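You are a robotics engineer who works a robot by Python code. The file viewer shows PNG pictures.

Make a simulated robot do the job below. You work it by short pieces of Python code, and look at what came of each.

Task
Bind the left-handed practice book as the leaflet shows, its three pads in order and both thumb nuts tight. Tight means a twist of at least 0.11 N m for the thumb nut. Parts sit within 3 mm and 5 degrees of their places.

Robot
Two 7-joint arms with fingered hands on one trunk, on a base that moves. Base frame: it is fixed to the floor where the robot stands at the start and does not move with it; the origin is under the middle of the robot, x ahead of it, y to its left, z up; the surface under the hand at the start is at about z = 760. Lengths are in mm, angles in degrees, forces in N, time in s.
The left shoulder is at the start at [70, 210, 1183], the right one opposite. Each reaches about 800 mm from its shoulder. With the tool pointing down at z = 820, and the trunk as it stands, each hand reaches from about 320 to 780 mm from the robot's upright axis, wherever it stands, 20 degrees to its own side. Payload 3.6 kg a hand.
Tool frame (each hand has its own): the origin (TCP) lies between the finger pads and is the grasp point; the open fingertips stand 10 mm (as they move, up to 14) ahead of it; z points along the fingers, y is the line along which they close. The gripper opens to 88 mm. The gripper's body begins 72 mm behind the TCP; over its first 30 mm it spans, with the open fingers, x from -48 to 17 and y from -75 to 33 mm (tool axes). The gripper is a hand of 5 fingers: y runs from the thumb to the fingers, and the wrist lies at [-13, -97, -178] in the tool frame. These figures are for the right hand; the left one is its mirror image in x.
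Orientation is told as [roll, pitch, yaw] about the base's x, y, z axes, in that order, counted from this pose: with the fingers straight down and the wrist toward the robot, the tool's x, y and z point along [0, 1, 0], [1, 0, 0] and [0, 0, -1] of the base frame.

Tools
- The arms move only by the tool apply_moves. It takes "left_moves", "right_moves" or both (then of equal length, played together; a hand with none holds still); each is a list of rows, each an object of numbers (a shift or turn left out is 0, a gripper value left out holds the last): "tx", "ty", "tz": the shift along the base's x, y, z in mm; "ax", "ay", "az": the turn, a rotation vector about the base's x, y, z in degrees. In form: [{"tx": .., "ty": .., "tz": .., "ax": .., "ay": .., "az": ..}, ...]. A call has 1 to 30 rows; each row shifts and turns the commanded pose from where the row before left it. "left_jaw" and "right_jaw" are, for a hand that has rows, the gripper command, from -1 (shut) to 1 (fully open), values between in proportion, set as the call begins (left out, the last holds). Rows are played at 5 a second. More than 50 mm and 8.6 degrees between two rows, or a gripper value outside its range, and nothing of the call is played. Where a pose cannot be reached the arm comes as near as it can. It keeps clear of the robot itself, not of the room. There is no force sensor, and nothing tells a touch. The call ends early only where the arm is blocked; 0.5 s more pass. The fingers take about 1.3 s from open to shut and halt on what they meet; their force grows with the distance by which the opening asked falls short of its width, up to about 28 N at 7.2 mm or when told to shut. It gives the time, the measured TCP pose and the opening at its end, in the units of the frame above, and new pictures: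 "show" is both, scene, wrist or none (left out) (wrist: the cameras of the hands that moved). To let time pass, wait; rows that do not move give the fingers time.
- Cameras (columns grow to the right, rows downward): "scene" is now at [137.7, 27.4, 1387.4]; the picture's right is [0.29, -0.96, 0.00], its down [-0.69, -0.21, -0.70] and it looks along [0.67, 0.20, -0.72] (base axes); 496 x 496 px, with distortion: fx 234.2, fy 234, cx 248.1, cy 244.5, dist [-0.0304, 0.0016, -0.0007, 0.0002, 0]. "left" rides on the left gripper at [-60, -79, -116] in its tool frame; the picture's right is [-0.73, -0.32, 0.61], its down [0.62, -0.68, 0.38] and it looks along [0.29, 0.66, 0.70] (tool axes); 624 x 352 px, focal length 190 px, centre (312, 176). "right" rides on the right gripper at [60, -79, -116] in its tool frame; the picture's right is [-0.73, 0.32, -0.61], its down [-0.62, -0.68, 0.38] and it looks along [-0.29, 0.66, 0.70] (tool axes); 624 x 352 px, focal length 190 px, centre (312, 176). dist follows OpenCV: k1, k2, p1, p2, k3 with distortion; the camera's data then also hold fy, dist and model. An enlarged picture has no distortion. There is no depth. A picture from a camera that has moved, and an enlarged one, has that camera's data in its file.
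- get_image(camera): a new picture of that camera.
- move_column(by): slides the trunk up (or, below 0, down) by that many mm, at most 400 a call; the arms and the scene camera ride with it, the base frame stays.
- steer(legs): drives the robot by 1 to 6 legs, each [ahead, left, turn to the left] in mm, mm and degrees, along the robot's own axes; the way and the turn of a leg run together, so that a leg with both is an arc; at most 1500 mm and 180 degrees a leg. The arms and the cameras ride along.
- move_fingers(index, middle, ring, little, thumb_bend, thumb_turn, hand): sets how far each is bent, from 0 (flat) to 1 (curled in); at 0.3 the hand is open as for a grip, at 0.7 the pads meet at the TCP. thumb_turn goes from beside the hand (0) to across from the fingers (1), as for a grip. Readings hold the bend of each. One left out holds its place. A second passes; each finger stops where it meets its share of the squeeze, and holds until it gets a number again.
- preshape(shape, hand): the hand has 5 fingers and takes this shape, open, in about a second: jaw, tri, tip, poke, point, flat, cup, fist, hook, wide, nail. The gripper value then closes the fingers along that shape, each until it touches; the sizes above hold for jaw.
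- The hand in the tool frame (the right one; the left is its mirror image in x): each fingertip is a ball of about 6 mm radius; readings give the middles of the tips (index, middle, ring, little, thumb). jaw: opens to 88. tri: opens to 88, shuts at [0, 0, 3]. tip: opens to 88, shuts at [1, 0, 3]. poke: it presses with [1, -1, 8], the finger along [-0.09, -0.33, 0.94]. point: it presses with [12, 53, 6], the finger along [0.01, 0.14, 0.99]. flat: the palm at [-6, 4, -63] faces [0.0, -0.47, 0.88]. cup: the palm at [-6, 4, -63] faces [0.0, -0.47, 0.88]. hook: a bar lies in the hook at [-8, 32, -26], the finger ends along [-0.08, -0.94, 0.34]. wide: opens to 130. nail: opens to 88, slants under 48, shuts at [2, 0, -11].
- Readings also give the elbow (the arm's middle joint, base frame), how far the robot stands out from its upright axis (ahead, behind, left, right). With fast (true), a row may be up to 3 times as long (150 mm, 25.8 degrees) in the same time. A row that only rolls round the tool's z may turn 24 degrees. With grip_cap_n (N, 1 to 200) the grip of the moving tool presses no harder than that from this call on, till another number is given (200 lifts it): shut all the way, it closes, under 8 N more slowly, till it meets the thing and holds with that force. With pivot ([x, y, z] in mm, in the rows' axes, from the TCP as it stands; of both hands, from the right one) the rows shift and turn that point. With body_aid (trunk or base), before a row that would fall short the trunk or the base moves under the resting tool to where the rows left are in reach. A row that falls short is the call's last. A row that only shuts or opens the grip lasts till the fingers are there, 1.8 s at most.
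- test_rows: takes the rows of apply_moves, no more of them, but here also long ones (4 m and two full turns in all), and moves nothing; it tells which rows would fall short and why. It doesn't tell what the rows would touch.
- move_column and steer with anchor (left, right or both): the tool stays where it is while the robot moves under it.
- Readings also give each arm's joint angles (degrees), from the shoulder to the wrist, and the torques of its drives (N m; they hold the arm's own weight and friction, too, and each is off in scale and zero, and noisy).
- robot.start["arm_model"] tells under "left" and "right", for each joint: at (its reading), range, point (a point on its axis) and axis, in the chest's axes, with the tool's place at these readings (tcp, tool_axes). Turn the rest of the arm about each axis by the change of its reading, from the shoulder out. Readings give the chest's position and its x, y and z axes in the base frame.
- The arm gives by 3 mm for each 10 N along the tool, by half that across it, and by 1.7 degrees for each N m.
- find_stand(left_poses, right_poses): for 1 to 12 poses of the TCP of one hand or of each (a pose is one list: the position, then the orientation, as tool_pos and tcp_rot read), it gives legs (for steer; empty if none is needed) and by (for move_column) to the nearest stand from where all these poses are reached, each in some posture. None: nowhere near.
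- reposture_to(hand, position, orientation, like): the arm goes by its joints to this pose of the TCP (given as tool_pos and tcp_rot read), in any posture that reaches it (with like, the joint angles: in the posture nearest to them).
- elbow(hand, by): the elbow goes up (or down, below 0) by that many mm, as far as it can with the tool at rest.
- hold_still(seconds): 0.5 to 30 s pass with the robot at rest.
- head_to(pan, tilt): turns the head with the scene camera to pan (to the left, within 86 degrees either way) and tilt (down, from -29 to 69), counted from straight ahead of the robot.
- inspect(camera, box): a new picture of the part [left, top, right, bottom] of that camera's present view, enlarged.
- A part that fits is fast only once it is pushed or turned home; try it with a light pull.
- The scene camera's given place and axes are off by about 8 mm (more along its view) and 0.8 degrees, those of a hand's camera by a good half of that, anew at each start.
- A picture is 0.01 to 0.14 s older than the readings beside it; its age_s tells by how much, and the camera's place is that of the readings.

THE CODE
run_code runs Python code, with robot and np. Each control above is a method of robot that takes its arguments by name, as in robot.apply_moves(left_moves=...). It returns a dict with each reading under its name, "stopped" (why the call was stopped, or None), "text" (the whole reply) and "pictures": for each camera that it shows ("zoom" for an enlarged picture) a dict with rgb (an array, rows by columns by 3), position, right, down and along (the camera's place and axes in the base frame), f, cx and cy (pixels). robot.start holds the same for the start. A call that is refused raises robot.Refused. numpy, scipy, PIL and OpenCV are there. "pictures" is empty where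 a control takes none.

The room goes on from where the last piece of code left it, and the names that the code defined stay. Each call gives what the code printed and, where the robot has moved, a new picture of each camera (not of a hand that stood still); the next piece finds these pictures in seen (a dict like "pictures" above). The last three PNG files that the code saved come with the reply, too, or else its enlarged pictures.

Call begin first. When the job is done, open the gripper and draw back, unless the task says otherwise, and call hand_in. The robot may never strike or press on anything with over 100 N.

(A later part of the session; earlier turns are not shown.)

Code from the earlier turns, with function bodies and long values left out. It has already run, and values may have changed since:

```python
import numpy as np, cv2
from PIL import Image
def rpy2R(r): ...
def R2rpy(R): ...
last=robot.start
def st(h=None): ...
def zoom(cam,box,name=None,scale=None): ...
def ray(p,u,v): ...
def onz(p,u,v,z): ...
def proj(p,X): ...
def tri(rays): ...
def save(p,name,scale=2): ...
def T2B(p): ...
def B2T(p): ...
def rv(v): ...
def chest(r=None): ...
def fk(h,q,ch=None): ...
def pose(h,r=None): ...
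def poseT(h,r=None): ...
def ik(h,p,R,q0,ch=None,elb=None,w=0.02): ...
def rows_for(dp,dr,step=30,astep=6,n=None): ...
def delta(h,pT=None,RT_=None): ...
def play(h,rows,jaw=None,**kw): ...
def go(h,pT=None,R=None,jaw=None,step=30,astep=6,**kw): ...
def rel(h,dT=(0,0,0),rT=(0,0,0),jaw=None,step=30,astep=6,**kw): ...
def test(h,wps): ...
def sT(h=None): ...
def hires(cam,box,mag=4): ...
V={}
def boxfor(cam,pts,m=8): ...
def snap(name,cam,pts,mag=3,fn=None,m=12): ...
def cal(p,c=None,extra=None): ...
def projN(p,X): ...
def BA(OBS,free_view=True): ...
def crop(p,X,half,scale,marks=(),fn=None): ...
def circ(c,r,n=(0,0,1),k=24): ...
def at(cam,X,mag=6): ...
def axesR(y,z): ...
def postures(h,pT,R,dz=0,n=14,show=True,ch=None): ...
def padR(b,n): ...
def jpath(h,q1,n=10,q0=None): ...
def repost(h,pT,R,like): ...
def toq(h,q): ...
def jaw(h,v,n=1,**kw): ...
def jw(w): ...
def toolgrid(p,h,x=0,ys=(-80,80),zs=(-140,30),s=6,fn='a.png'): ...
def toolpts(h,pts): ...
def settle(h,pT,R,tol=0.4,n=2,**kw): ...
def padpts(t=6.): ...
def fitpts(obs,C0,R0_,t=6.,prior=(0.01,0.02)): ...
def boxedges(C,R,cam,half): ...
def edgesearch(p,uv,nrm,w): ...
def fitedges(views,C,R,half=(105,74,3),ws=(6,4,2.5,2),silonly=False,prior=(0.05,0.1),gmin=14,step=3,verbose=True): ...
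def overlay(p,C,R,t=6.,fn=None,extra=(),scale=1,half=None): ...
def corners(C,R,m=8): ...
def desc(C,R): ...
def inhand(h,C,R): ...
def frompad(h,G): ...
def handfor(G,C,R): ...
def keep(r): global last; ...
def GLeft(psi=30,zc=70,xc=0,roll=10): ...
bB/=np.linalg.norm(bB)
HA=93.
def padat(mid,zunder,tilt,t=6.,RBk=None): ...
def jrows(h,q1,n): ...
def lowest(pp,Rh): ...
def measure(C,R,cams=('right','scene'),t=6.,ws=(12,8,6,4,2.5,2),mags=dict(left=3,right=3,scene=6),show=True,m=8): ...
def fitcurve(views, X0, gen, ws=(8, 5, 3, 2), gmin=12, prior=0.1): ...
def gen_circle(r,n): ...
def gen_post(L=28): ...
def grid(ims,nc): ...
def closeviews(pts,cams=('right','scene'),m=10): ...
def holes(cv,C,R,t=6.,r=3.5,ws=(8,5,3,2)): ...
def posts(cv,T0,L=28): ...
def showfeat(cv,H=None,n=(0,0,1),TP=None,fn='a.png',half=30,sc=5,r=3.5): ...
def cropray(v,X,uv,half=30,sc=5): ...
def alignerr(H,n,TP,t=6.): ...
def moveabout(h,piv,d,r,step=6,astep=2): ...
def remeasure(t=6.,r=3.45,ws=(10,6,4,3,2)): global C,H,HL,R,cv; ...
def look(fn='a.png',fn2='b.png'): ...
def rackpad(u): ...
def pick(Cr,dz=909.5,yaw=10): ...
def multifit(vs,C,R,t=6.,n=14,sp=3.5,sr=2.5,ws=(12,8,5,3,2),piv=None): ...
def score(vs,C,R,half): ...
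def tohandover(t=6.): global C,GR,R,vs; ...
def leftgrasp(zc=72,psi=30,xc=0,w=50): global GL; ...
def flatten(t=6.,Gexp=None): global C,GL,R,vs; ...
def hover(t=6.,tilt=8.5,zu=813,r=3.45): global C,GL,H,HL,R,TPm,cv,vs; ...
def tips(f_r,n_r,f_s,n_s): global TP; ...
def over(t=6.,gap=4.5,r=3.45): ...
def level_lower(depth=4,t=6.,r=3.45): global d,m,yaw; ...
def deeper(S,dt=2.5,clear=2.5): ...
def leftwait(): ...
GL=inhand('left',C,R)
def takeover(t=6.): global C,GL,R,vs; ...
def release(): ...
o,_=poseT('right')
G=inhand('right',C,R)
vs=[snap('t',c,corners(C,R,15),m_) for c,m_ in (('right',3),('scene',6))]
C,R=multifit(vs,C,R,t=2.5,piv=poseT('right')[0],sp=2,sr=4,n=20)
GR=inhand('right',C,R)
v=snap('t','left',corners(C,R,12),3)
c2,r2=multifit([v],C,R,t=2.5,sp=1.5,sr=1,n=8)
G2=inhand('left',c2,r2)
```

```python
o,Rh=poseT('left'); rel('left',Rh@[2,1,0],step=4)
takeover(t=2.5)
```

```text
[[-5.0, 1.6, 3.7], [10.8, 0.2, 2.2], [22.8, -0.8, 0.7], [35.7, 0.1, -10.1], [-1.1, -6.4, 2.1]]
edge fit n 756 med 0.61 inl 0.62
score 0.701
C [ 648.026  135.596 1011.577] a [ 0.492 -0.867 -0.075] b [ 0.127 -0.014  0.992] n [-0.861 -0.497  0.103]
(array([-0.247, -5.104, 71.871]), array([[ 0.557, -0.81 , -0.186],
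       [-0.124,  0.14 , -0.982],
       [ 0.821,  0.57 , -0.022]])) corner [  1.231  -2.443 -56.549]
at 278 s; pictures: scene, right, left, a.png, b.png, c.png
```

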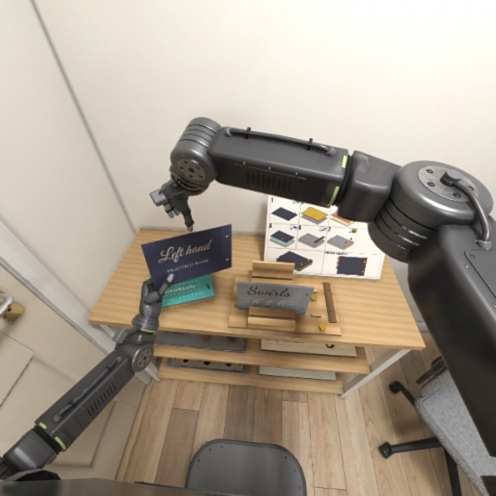

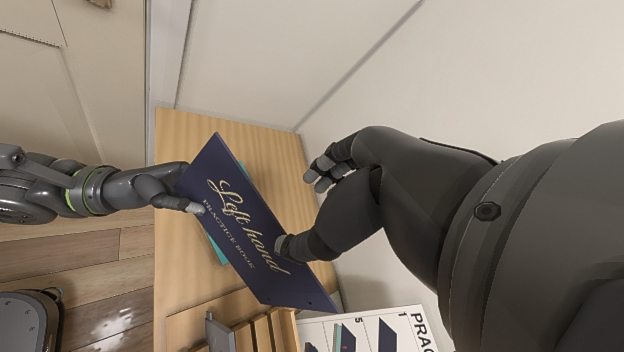

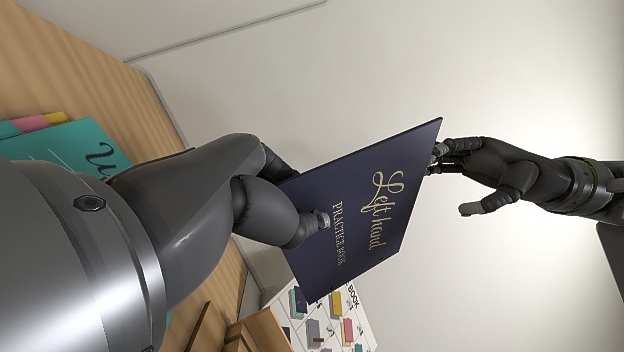

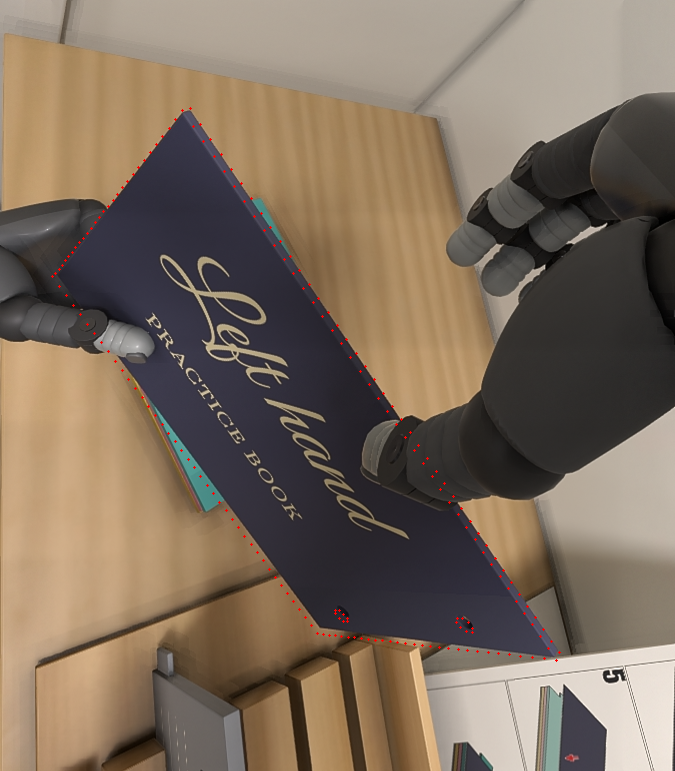

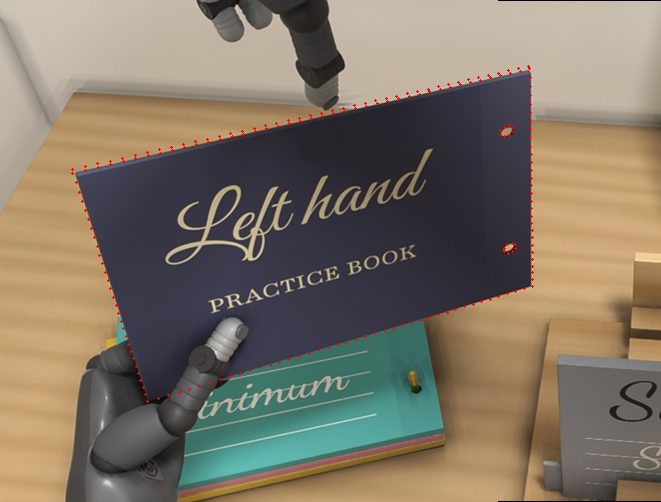

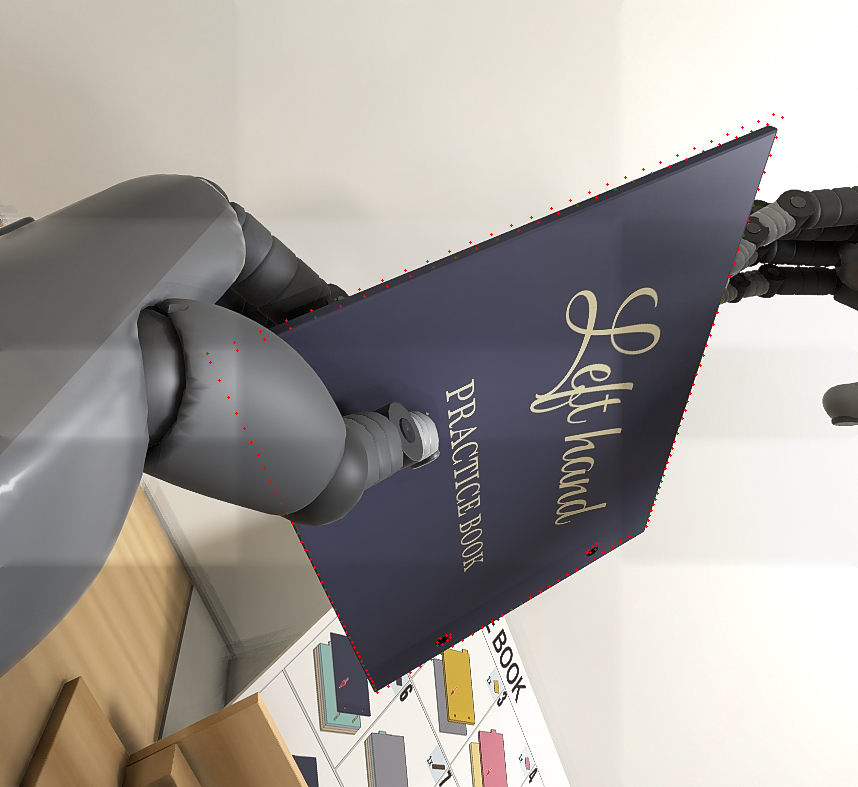

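```python
Gc=(np.array([1.,2.,71.]),rv([-5,0,0])@GL[1])
flatten(t=2.5,Gexp=Gc)
```

```text
[ -6.609  35.603   6.25   95.234  69.163 -46.575 120.41 ] 0.003388244184528024
[615. 187. 978.] wr [453. 251. 874.] br [699.  48. 932.] tr [ 723.   52. 1078.]
[648. 218. 958.] wr [465. 273. 890.] br [723.  77. 903.] tr [ 779.   91. 1039.]
[669. 246. 937.] wr [475. 295. 907.] br [733. 102. 880.] tr [818. 128. 998.]
[679. 270. 918.] wr [482. 317. 925.] br [731. 119. 865.] tr [839. 158. 959.]
[679. 287. 903.] wr [487. 339. 945.] br [719. 130. 860.] tr [844. 177. 924.]
[670. 298. 894.] wr [490. 361. 964.] br [699. 135. 865.] tr [834. 185. 897.]
[653. 302. 892.] wr [491. 383. 985.] br [671. 136. 880.] tr [812. 183. 880.]
left T [655.093 305.165 890.6  ] rpy [-88.1  76.7  54.2] w 0.1 j [-7.1, 40.9, 1.5, 95.5, 71.9, -41.2, 123.4] elbT [ 198.196  379.192 1019.4  ]
edge fit n 860 med 0.53 inl 0.68
score 0.81
C [709.985 259.874 886.417] a [ 0.319 -0.93  -0.183] b [0.948 0.31  0.075] n [-0.013 -0.197  0.98 ]
(array([ 3.379,  2.771, 71.234]), array([[ 0.569, -0.819, -0.067],
       [ 0.045,  0.113, -0.993],
       [ 0.821,  0.562,  0.101]])) corner [  4.239 -10.307 -56.552]
at 286 s; pictures: scene, right, left, a.png, b.png, c.png
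```

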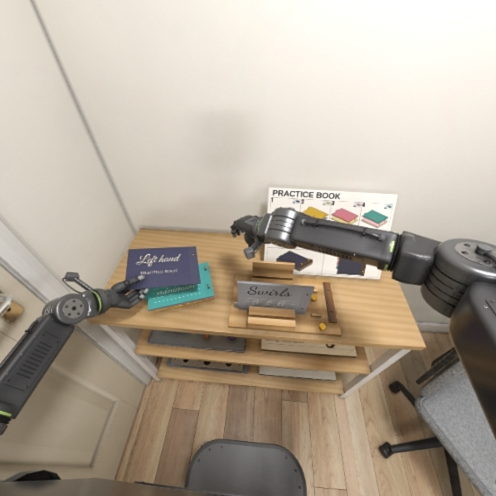

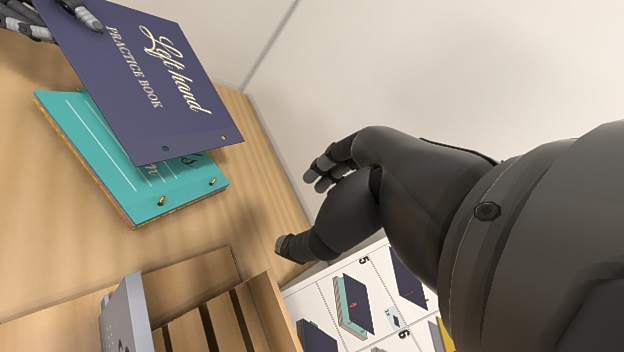

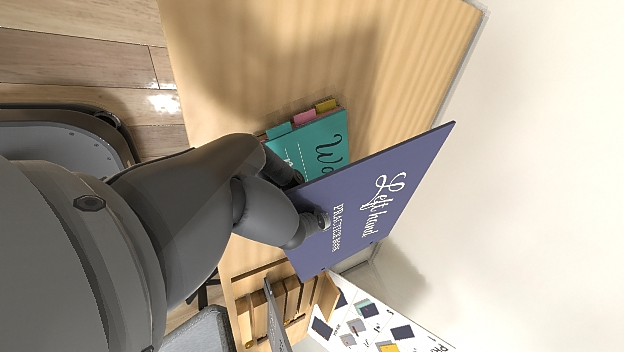

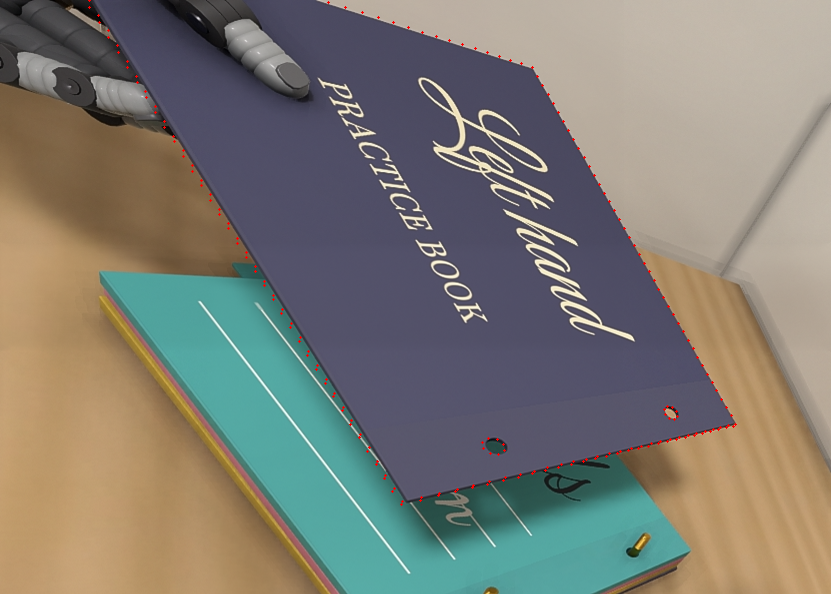

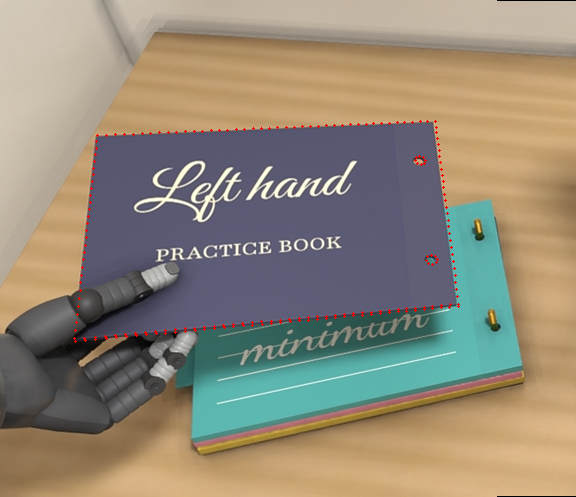

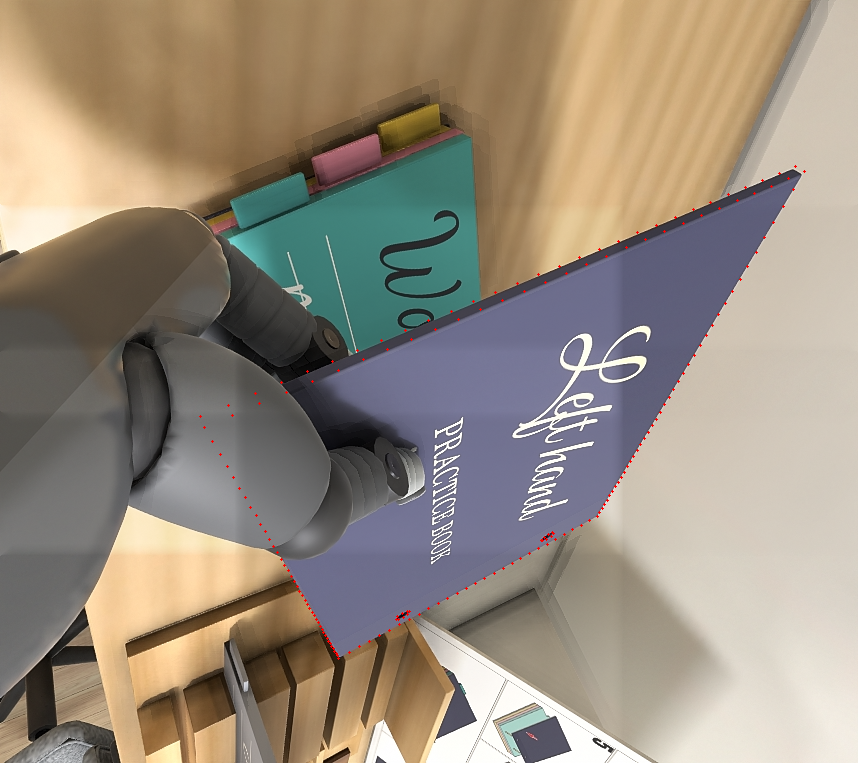

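```python
TP=[np.array([787.8,159.1,802.3]),np.array([711.8,133.7,802.1])]
hover(t=2.5,tilt=13,zu=813)
print('tilt about b',np.degrees(np.arcsin(-R[2,0])),'about a',np.degrees(np.arcsin(R[2,1])),lowest(*poseT('left')))
```

```text
lowest [633.965 317.259 806.126]
left T [658.041 299.181 844.8  ] rpy [-67.5  77.9  74.8] w 0.1 j [-3.5, 38.4, -2.9, 88.9, 68.9, -41.9, 123.3] elbT [ 214.982  367.929 1007.6  ]
edge fit n 877 med 0.42 inl 0.72
C [713.723 256.394 836.08 ] a [ 0.312 -0.924 -0.221] b [ 0.947  0.321 -0.007] n [ 0.077 -0.207  0.975]
hole [780.781 184.255 816.841] 0.37 vs pad fit [0.098 1.231 0.355]
hole [705.258 159.068 816.261] 0.5 vs pad fit [ 0.339  1.725 -0.794]
tilt about b 12.752453722788315 about a -0.4080028385112576 (array([633.361, 316.619, 806.112]), array([  9.,  40., -27.]))
at 287 s; pictures: scene, left, a.png
```

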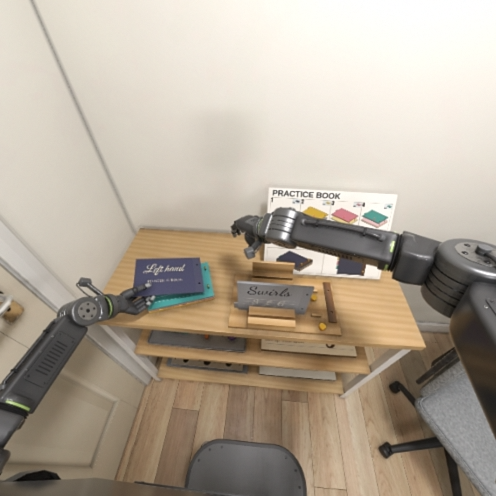

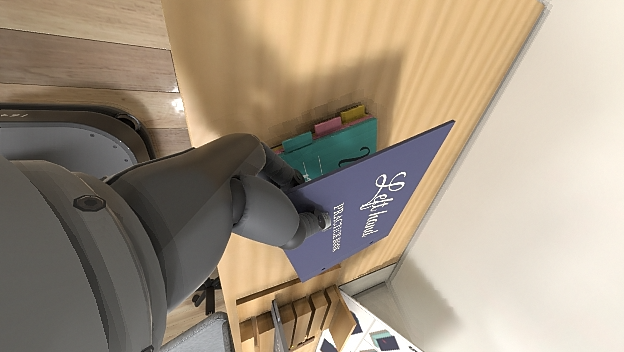

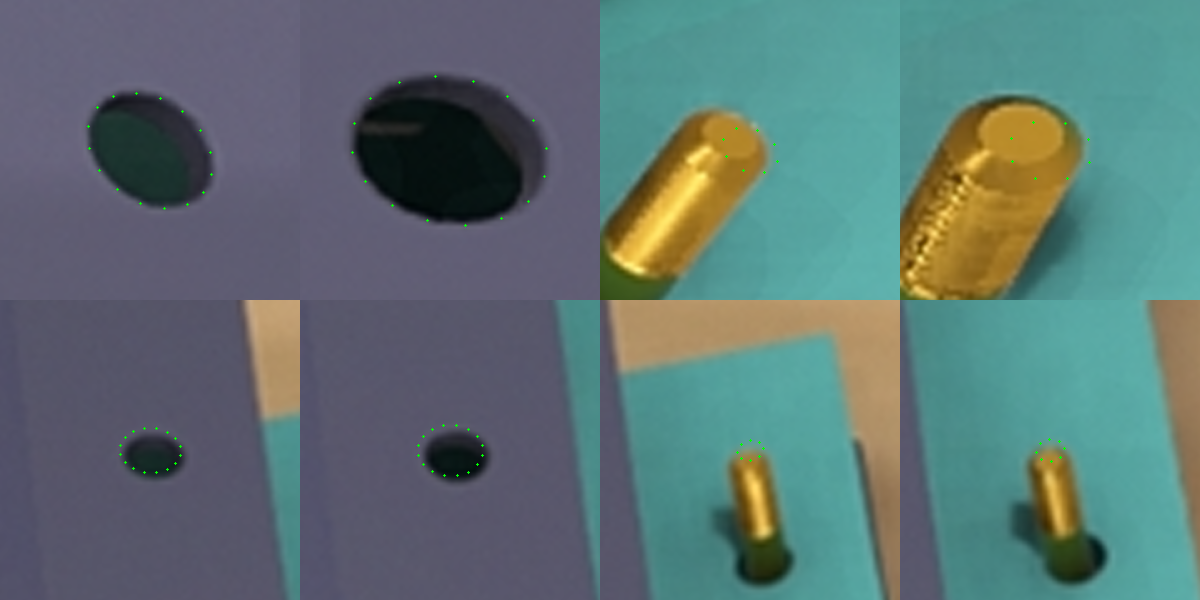

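```python
tips((730,135),(1021,133),(747,458),(1047,456))
m,d,yaw=over(t=2.5,gap=5)
```

```text
tip [785.883 159.026 803.969] [-1.917 -0.074  1.669] [-0.3  0.3 -0.3 -0.8]
tip [710.446 133.889 803.494] [-1.354  0.189  1.394] [-0.1  0.3 -0.5 -0.6]
79.51539869513324
err xy [  5.261 -25.514] yaw -0.01 underside above tips [10.4 10.3]
left T [663.703 274.189 838.4  ] rpy [-66.6  77.9  75.6] w 0.1 j [-2.3, 35.7, -5.0, 89.9, 63.3, -41.6, 127.2] elbT [219.864 354.771 995.2  ]
hole [786.29  158.891 809.331] 0.47 vs pred [ 0.097 -0.225 -0.624]
hole [710.55  133.464 809.319] 0.5 vs pred [-0.083 -0.571 -0.275]
err xy [-0.135 -0.032] yaw -0.13 underside above tips [2.9 3.4]
at 288 s; pictures: scene, left, a.png
```

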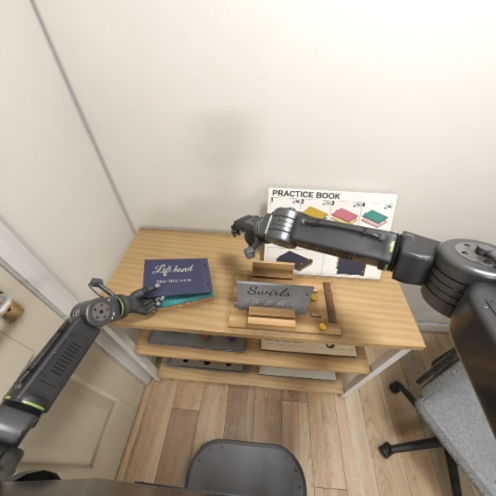

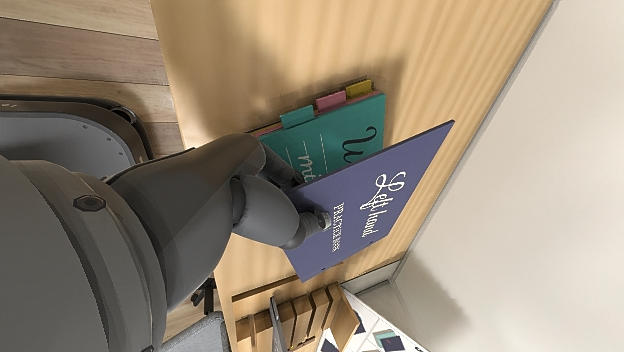

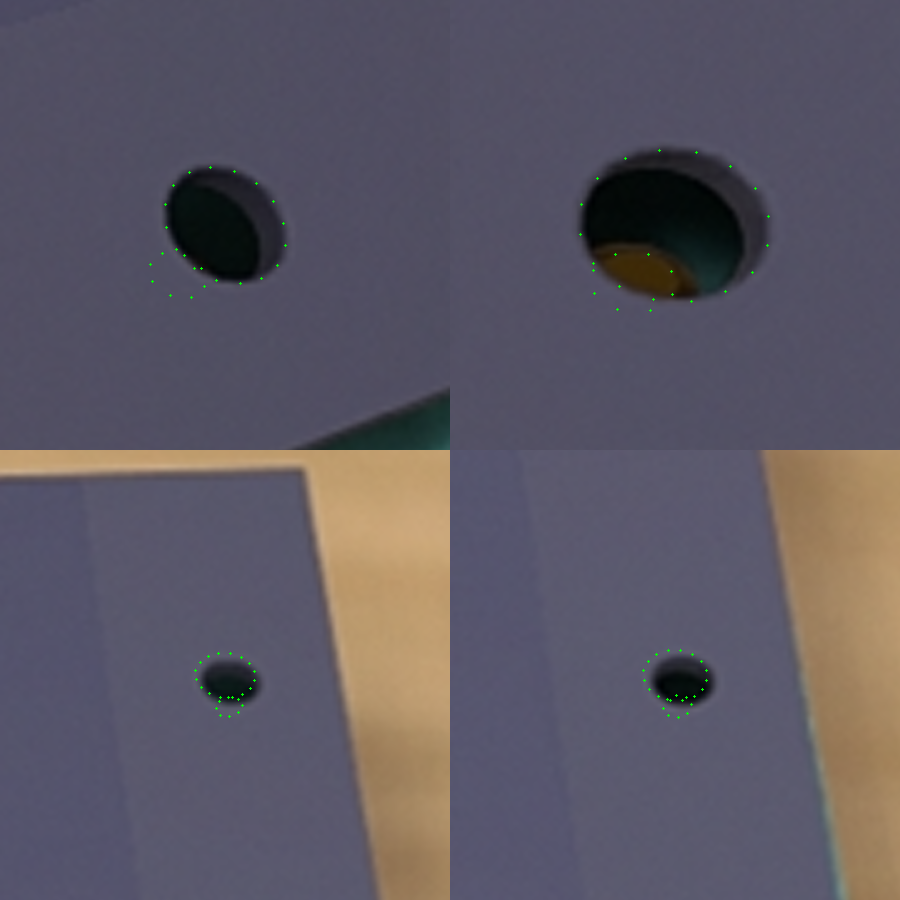

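```python
level_lower(depth=5,t=2.5)
```

```text
left T [662.248 274.137 830.7  ] rpy [-66.9  78.   75.4] w 0.1 j [-2.1, 35.2, -5.3, 88.3, 64.1, -40.7, 125.5] elbT [221.641 352.374 994.2  ]
hole [787.385 160.854 799.013] 0.39 vs pred [ 2.344  1.872 -2.92 ]
hole [709.96  133.485 802.015] 0.4 vs pred [0.617 0.053 0.091]
err xy [-0.388 -1.02 ] yaw -1.04 underside above tips [-7.4 -3.9]
lowest [637.465 291.526 792.055]
at 290 s; pictures: scene, left, a.png
```

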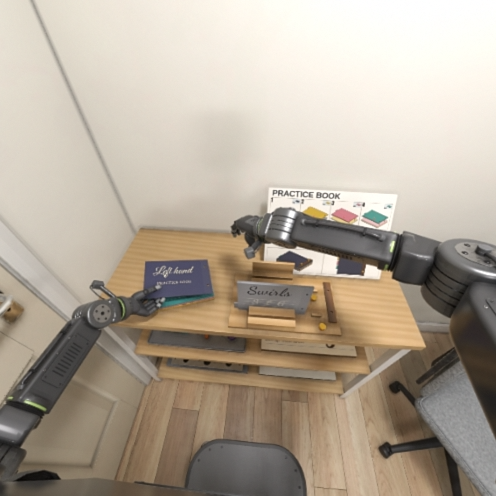

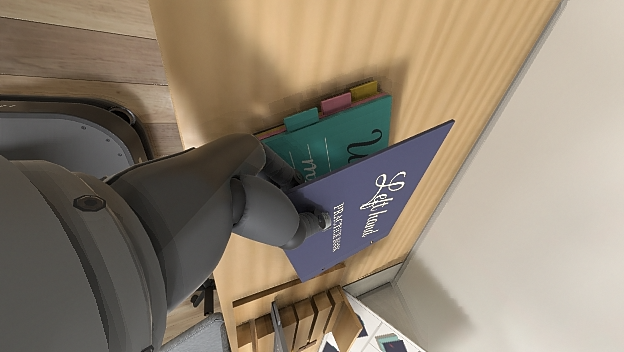

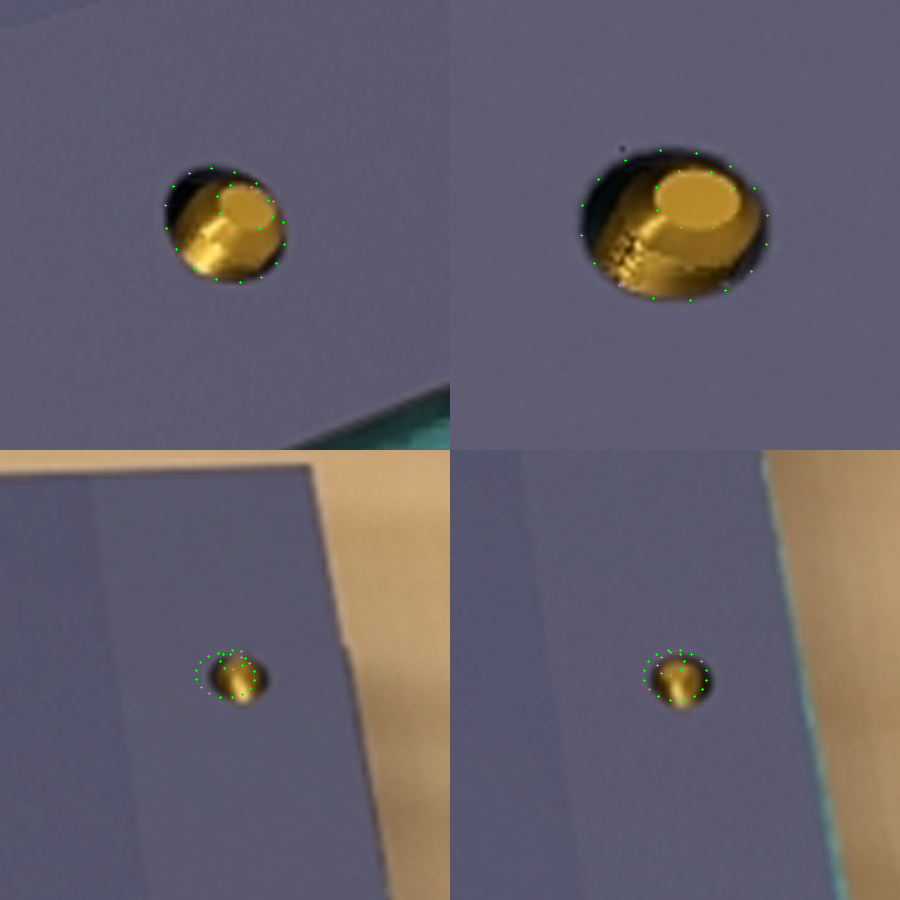

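```python
moveabout('left',(TP[0]+TP[1])/2,np.array([0.2,0,-10.5]),bB*1.0,step=1.5,astep=0.25); sT('left'); print(lowest(*poseT('left'))[0]); look('c.png',None)
zt=poseT('left')[1][:,2].copy(); print(zt); zt[2]=0; zt/=np.linalg.norm(zt)
rel('left',[0,0,2],jaw=jw(12)); jaw('left',jw(12)); sT('left'); look();
```

```text
left T [663.828 273.025 823.4  ] rpy [-64.1  77.   78.1] w 0.1 j [-1.5, 34.7, -6.0, 87.2, 62.8, -40.4, 125.4] elbT [221.749 347.403 993.8  ]
[638.813 291.174 785.257]
[ 0.792 -0.602 -0.098]
left T [663.463 273.218 825.2  ] rpy [-64.3  77.1  77.9] w 13.5 j [-1.6, 34.7, -5.9, 87.5, 62.6, -40.6, 125.7] elbT [221.016 349.851 995.2  ]
at 293 s; pictures: scene, left, c.png, a.png, b.png
```

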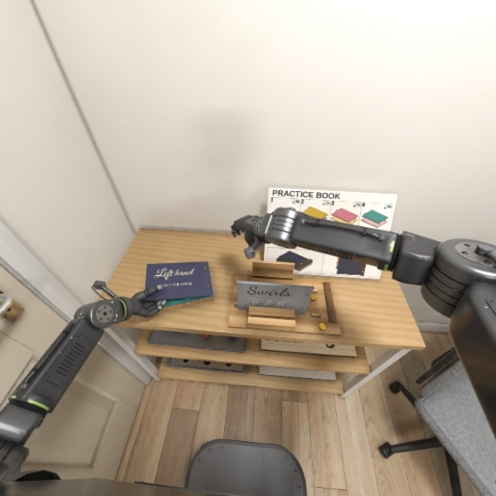

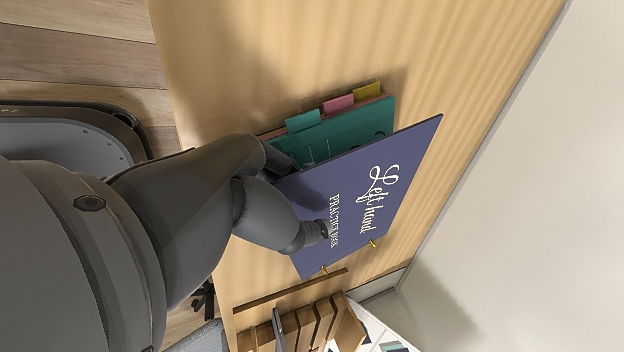

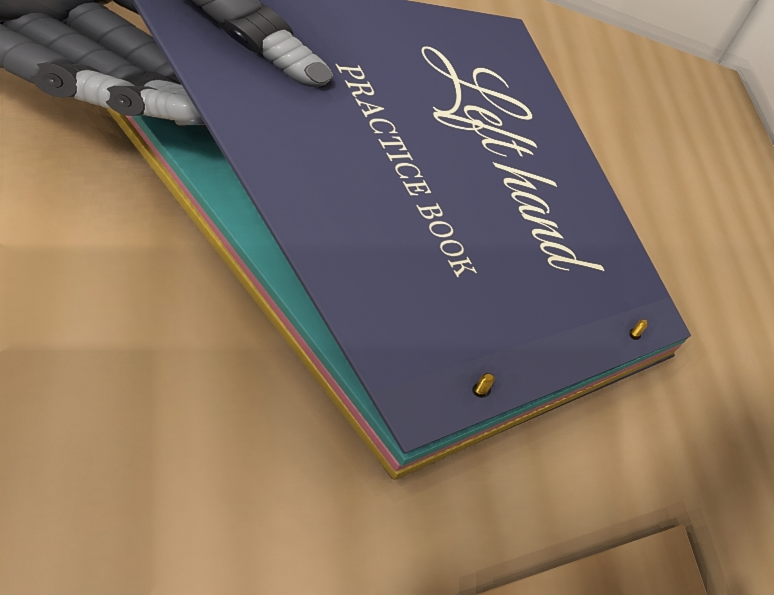

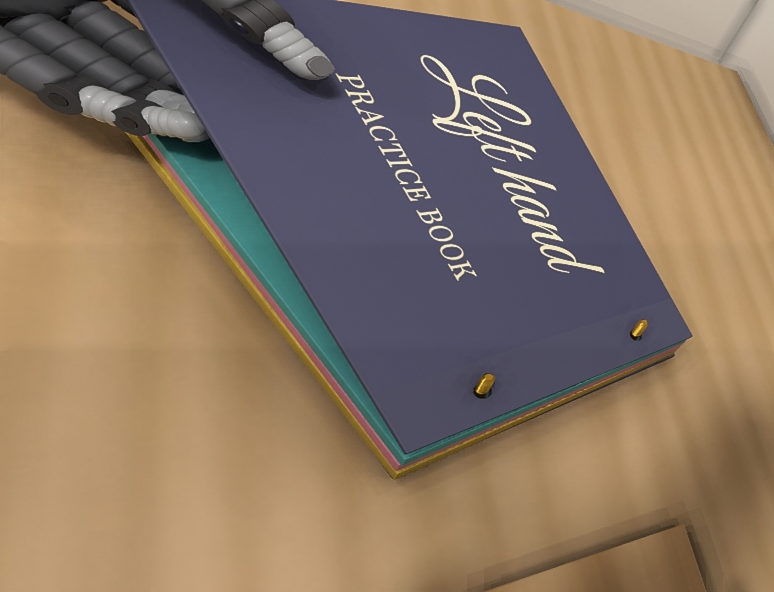

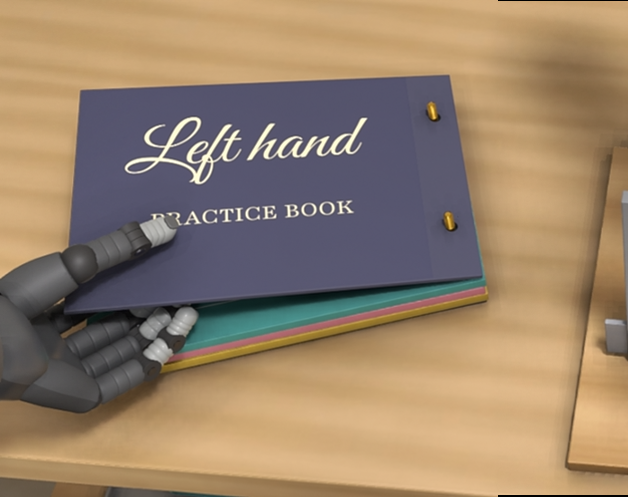

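```python
rel('left',[0,0,1.5]); a,b=release()
```

```text
left T [598.031 322.686 844.   ] rpy [-64.6  77.1  77.7] w 88.0 j [-17.5, 42.4, 4.0, 96.2, 74.2, -38.8, 120.3] elbT [ 158.311  384.53  1027.2  ]
at 300 s; pictures: scene, left, c.png, a.png, b.png
```

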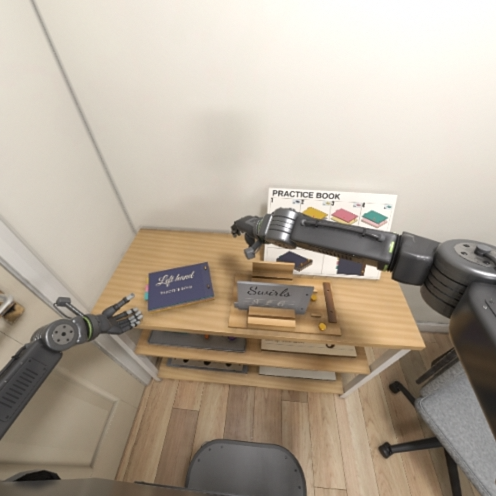

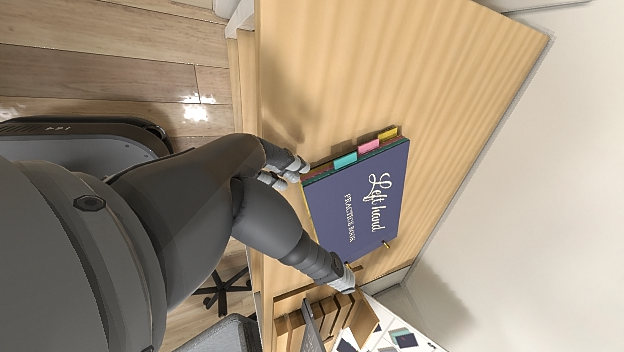

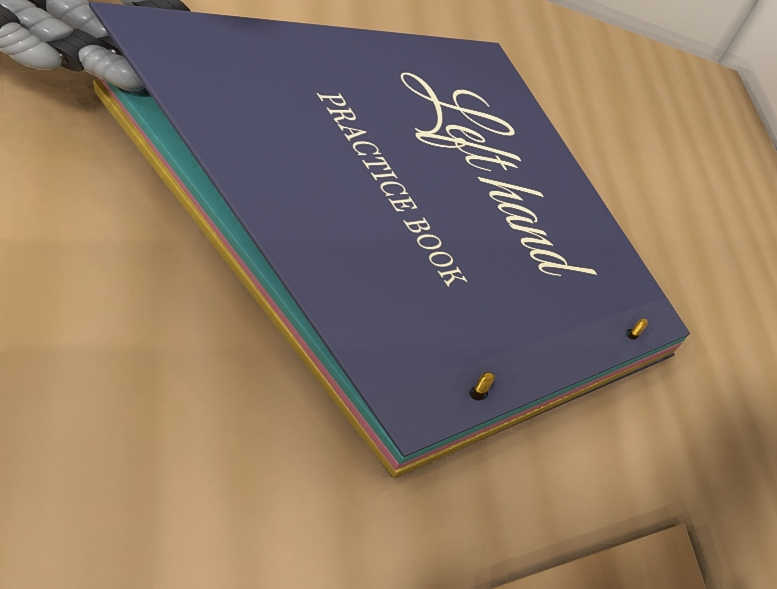

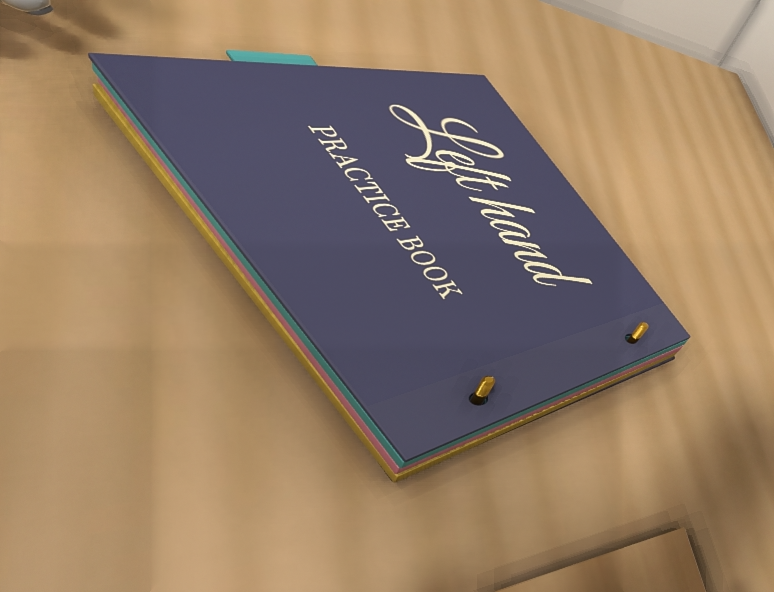

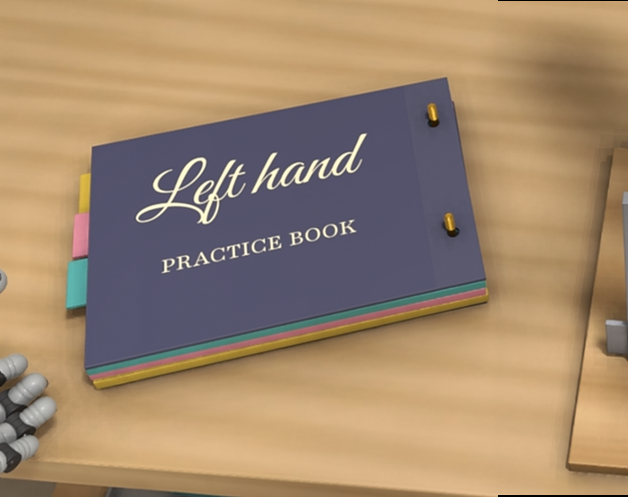

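```python
go('left',[590,400,900],rpy2R([0,-20,-25]),step=20,astep=5) if False else None
rel('left',[-20,25,70],step=20); sT('left')
midT=np.array([749.4,146.3,0]); bB=np.array([75.7,25.2,0]); bB/=np.linalg.norm(bB); aB=np.cross(bB,[0,0,1.]); RB=np.array([aB,bB,[0,0,1.]]).T
def bk(a,b,z): return midT+(a-HA)*aB+b*bB+[0,0,z]
ims=[]
for cam in ('left','right','scene'):
    for X in (bk(-105,-74,772),bk(-105,74,772)) if cam=='left' else (bk(-105,-74,772),bk(105,-74,772)):
        v=snap('t',cam,[X],6,m=14); h={'left':150,'right':100,'scene':40}[cam]
        ims.append(crop(v,X,h,250/h,[np.array([bk(a_,b_,z) for a_ in(-105,105) for b_ in(-74,74) for z in (761,763.5,769.5,775.5,781.5,784)])]))
Image.fromarray(grid(ims,2)).save('a.png')
```

```text
left T [578.23  347.159 913.7  ] rpy [-64.2  77.1  78.1] w 88.0 j [-27.8, 49.3, 16.3, 107.3, 78.0, -43.1, 127.0] elbT [ 133.644  415.564 1066.2  ]
at 301 s; pictures: scene, left, a.png
```

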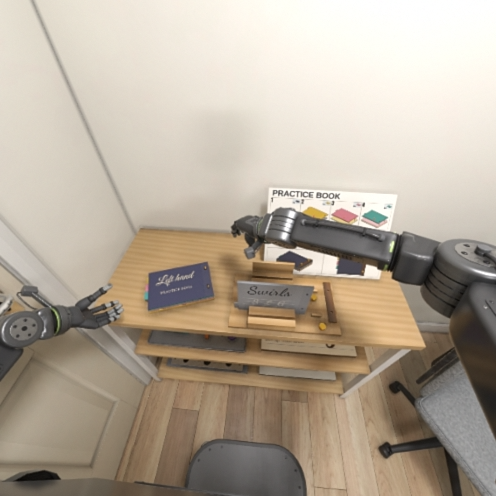

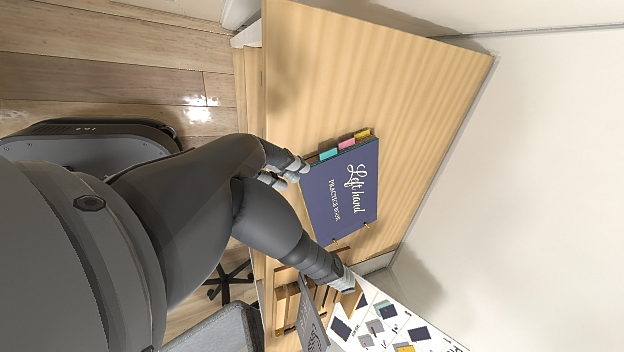

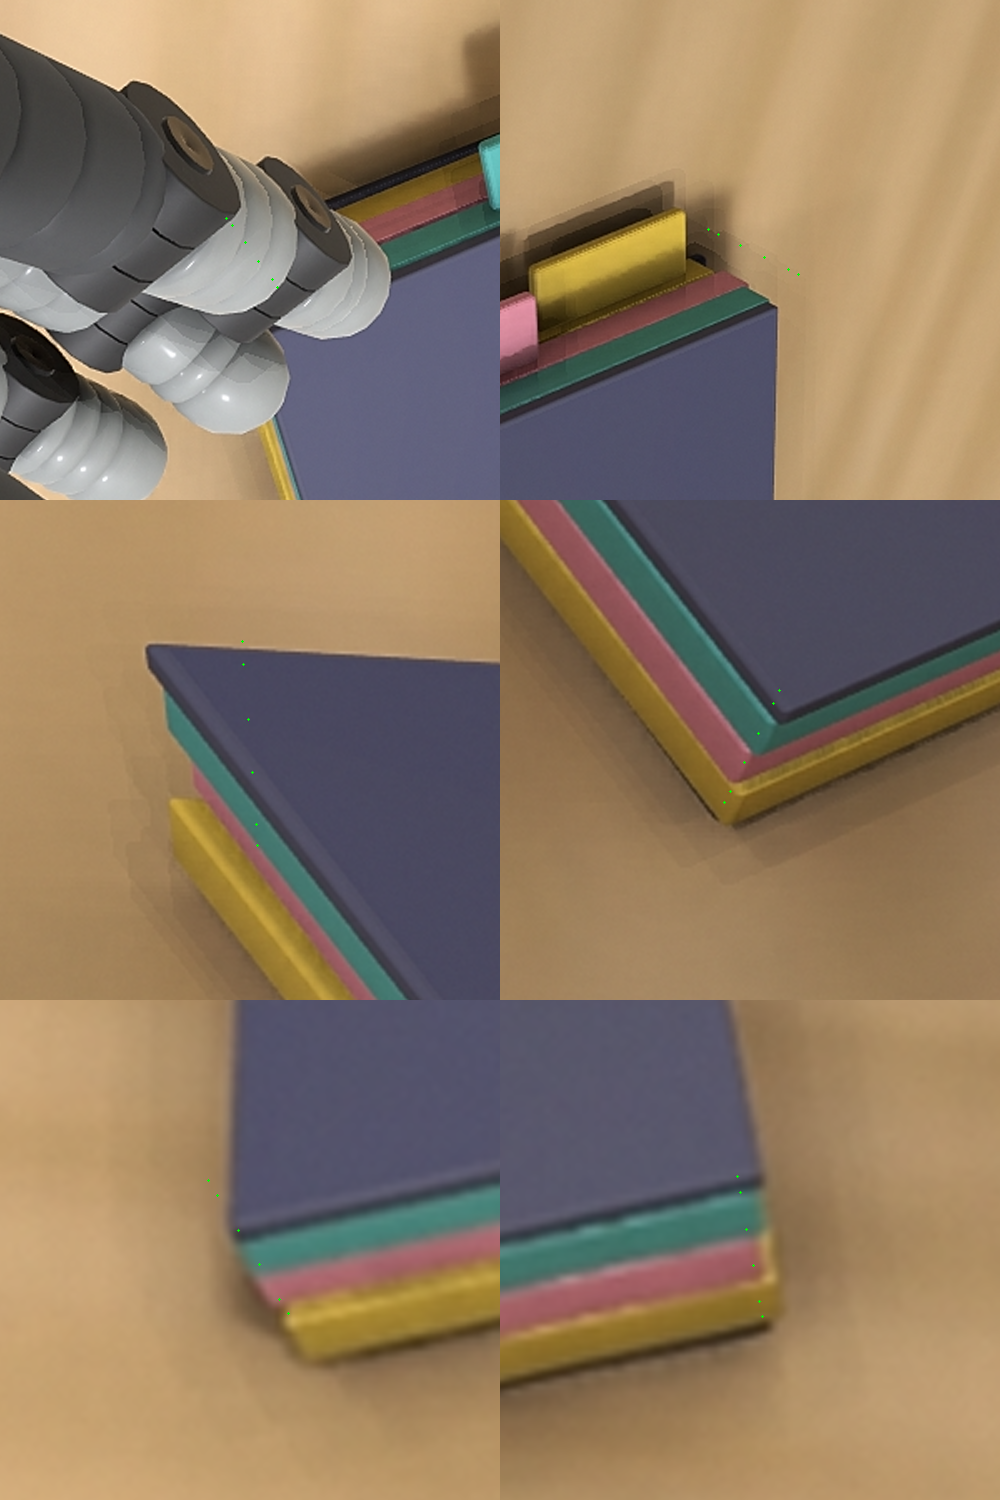

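```python
rel('left',[30,-60,30],step=20)
qs=np.array([-8,22,0,108,60,-25,105.]); jpath('left',qs,4)
go('right',[690,-150,1000],rpy2R([0,-5,10]),step=30); go('right',[700,-290,930],rpy2R([0,0,0]),step=25); sT('right')
PARTS=[(590,-200,775),(780,-200,775),(590,-290,775),(780,-290,775)]
snap('p1','right',PARTS,4,'a.png'); snap('p1s','scene',PARTS,6,'b.png');
```

```text
tcp [608. 288. 945.] wr [ 454.  363. 1054.] el [ 165.  410. 1052.]
   tcp [622. 264. 947.] wr [ 457.  347. 1031.] el [ 167.  385. 1025.]
   tcp [637. 239. 953.] wr [ 463.  326. 1011.] el [ 172.  356. 1001.]
   tcp [651. 212. 962.] wr [471. 299. 994.] el [180. 325. 981.]
   tcp [665. 183. 974.] wr [481. 267. 981.] el [189. 292. 964.]
right T [ 699.969 -289.428  933.4  ] rpy [0.3 0.2 0.3] w 48.7 j [73.2, 56.2, -92.9, 99.7, 45.2, -51.7, 60.2] elbT [ 383.068 -481.833 1193.3  ]
at 306 s; pictures: scene, right, left, a.png, b.png
```

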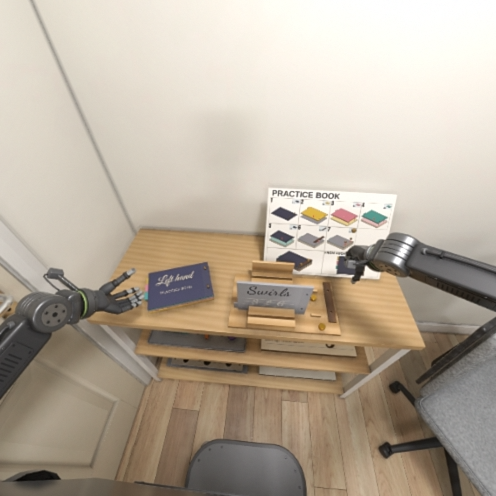

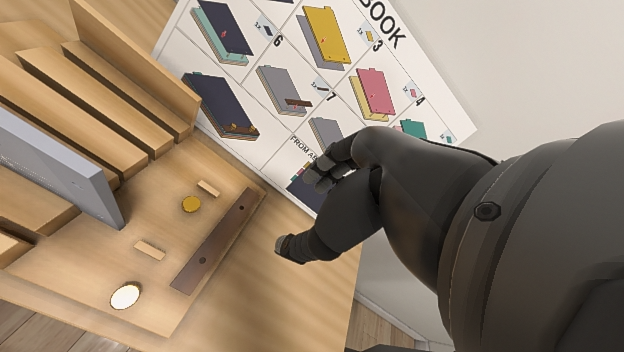

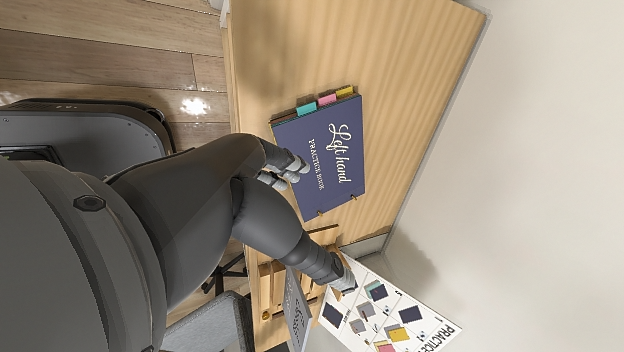

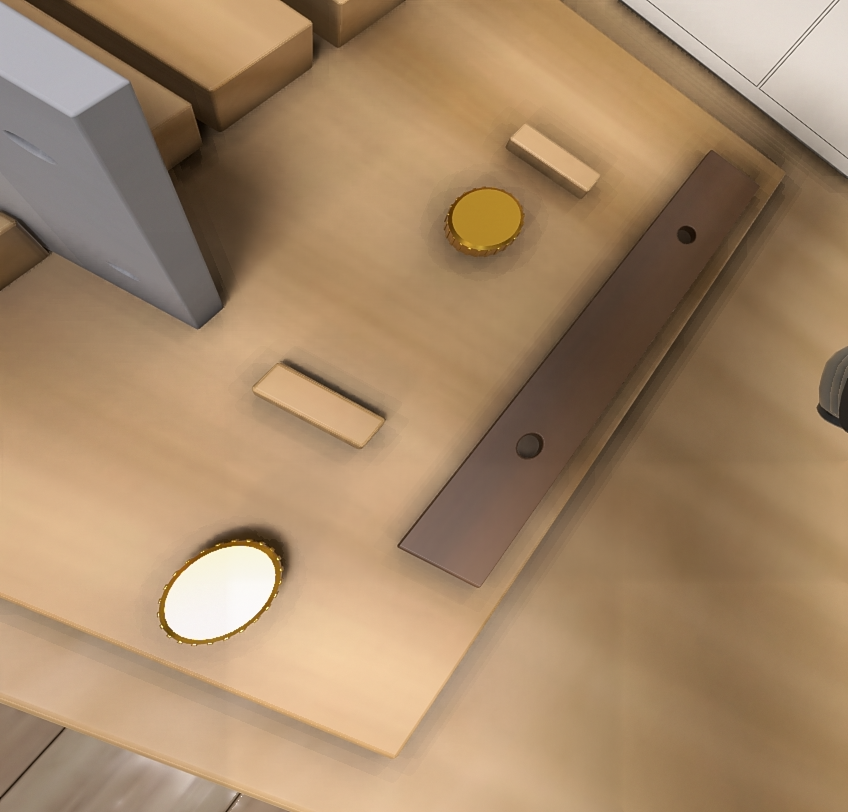

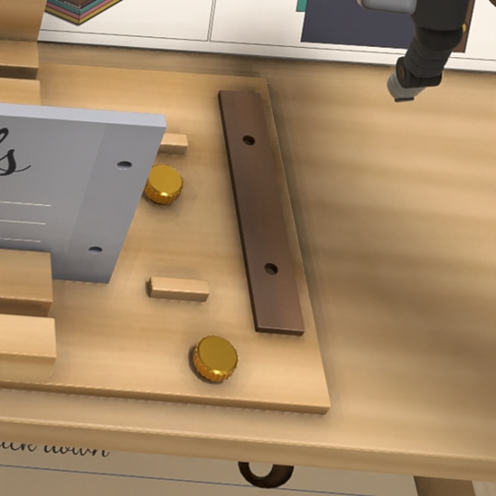

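```python
O={'p1':dict(sFL=(712,150),sFR=(757,184),sNL=(398,546),sNR=(478,586),sh1=(686,234),sh2=(529,445),n1=(220,592),n2=(484,218),rNR=(394,756)),
'r1':dict(sFL=(919,590),sFR=(952,618),sNL=(707,791),sNR=(755,819),sh1=(898,641),sh2=(789,748),n1=(607,784),n2=(758,608),rNR=(706,905)),
'p1s':dict(sFL=(220,92),sFR=(261,92),sNL=(256,328),sNR=(304,332),sh1=(249,140),sh2=(271,269),n1=(216,355),n2=(163,181),rNR=(328,407))}
go('right',[660,-330,850],rpy2R([35,-35,20]),step=20,astep=5) if False else None
test('right',[([650,-360,880],rpy2R([0,-25,50]))])
go('right',[650,-360,880],rpy2R([0,-25,50]),step=20,astep=5); sT('right'); snap('p2','right',PARTS,4,'a.png')
for n in O['p1']:
    X,e=tri([ray(cal(V[k]),*O[k][n]) for k in O]); print(n,X,np.round(e,1))
```

```text
every row is in reach
right fingertips at the last pose, as now bent (base frame): [[726.0, -164.0, 890.0], [739.0, -170.0, 890.0], [751.0, -178.0, 893.0], [761.0, -186.0, 903.0], [705.0, -218.0, 864.0]]
right T [ 650.149 -359.615  878.3  ] rpy [  0.2 -25.   49.6] w 48.7 j [89.3, 59.7, -143.1, 78.2, 40.1, 37.5, 39.0] elbT [ 364.752 -500.479 1224.   ]
sFL [ 771.549 -258.735  776.706] [0.7 1.3 0.8]
sFR [ 769.689 -281.026  779.965] [0.6 0.3 0.5]
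sNL [ 624.438 -257.045  775.377] [1.  0.5 0.9]
sNR [ 623.951 -279.876  778.071] [0.9 1.1 0.8]
sh1 [ 737.113 -269.648  778.984] [0.7 0.7 0.4]
sh2 [ 657.729 -268.87   778.498] [0.7 1.  0.7]
n1 [ 603.456 -231.259  785.516] [1.1 0.8 0.7]
n2 [ 702.17  -216.137  785.027] [1.  0.8 0.5]
rNR [ 588.127 -288.055  770.09 ] [1.  0.4 1. ]
at 309 s; pictures: scene, right, a.png
```

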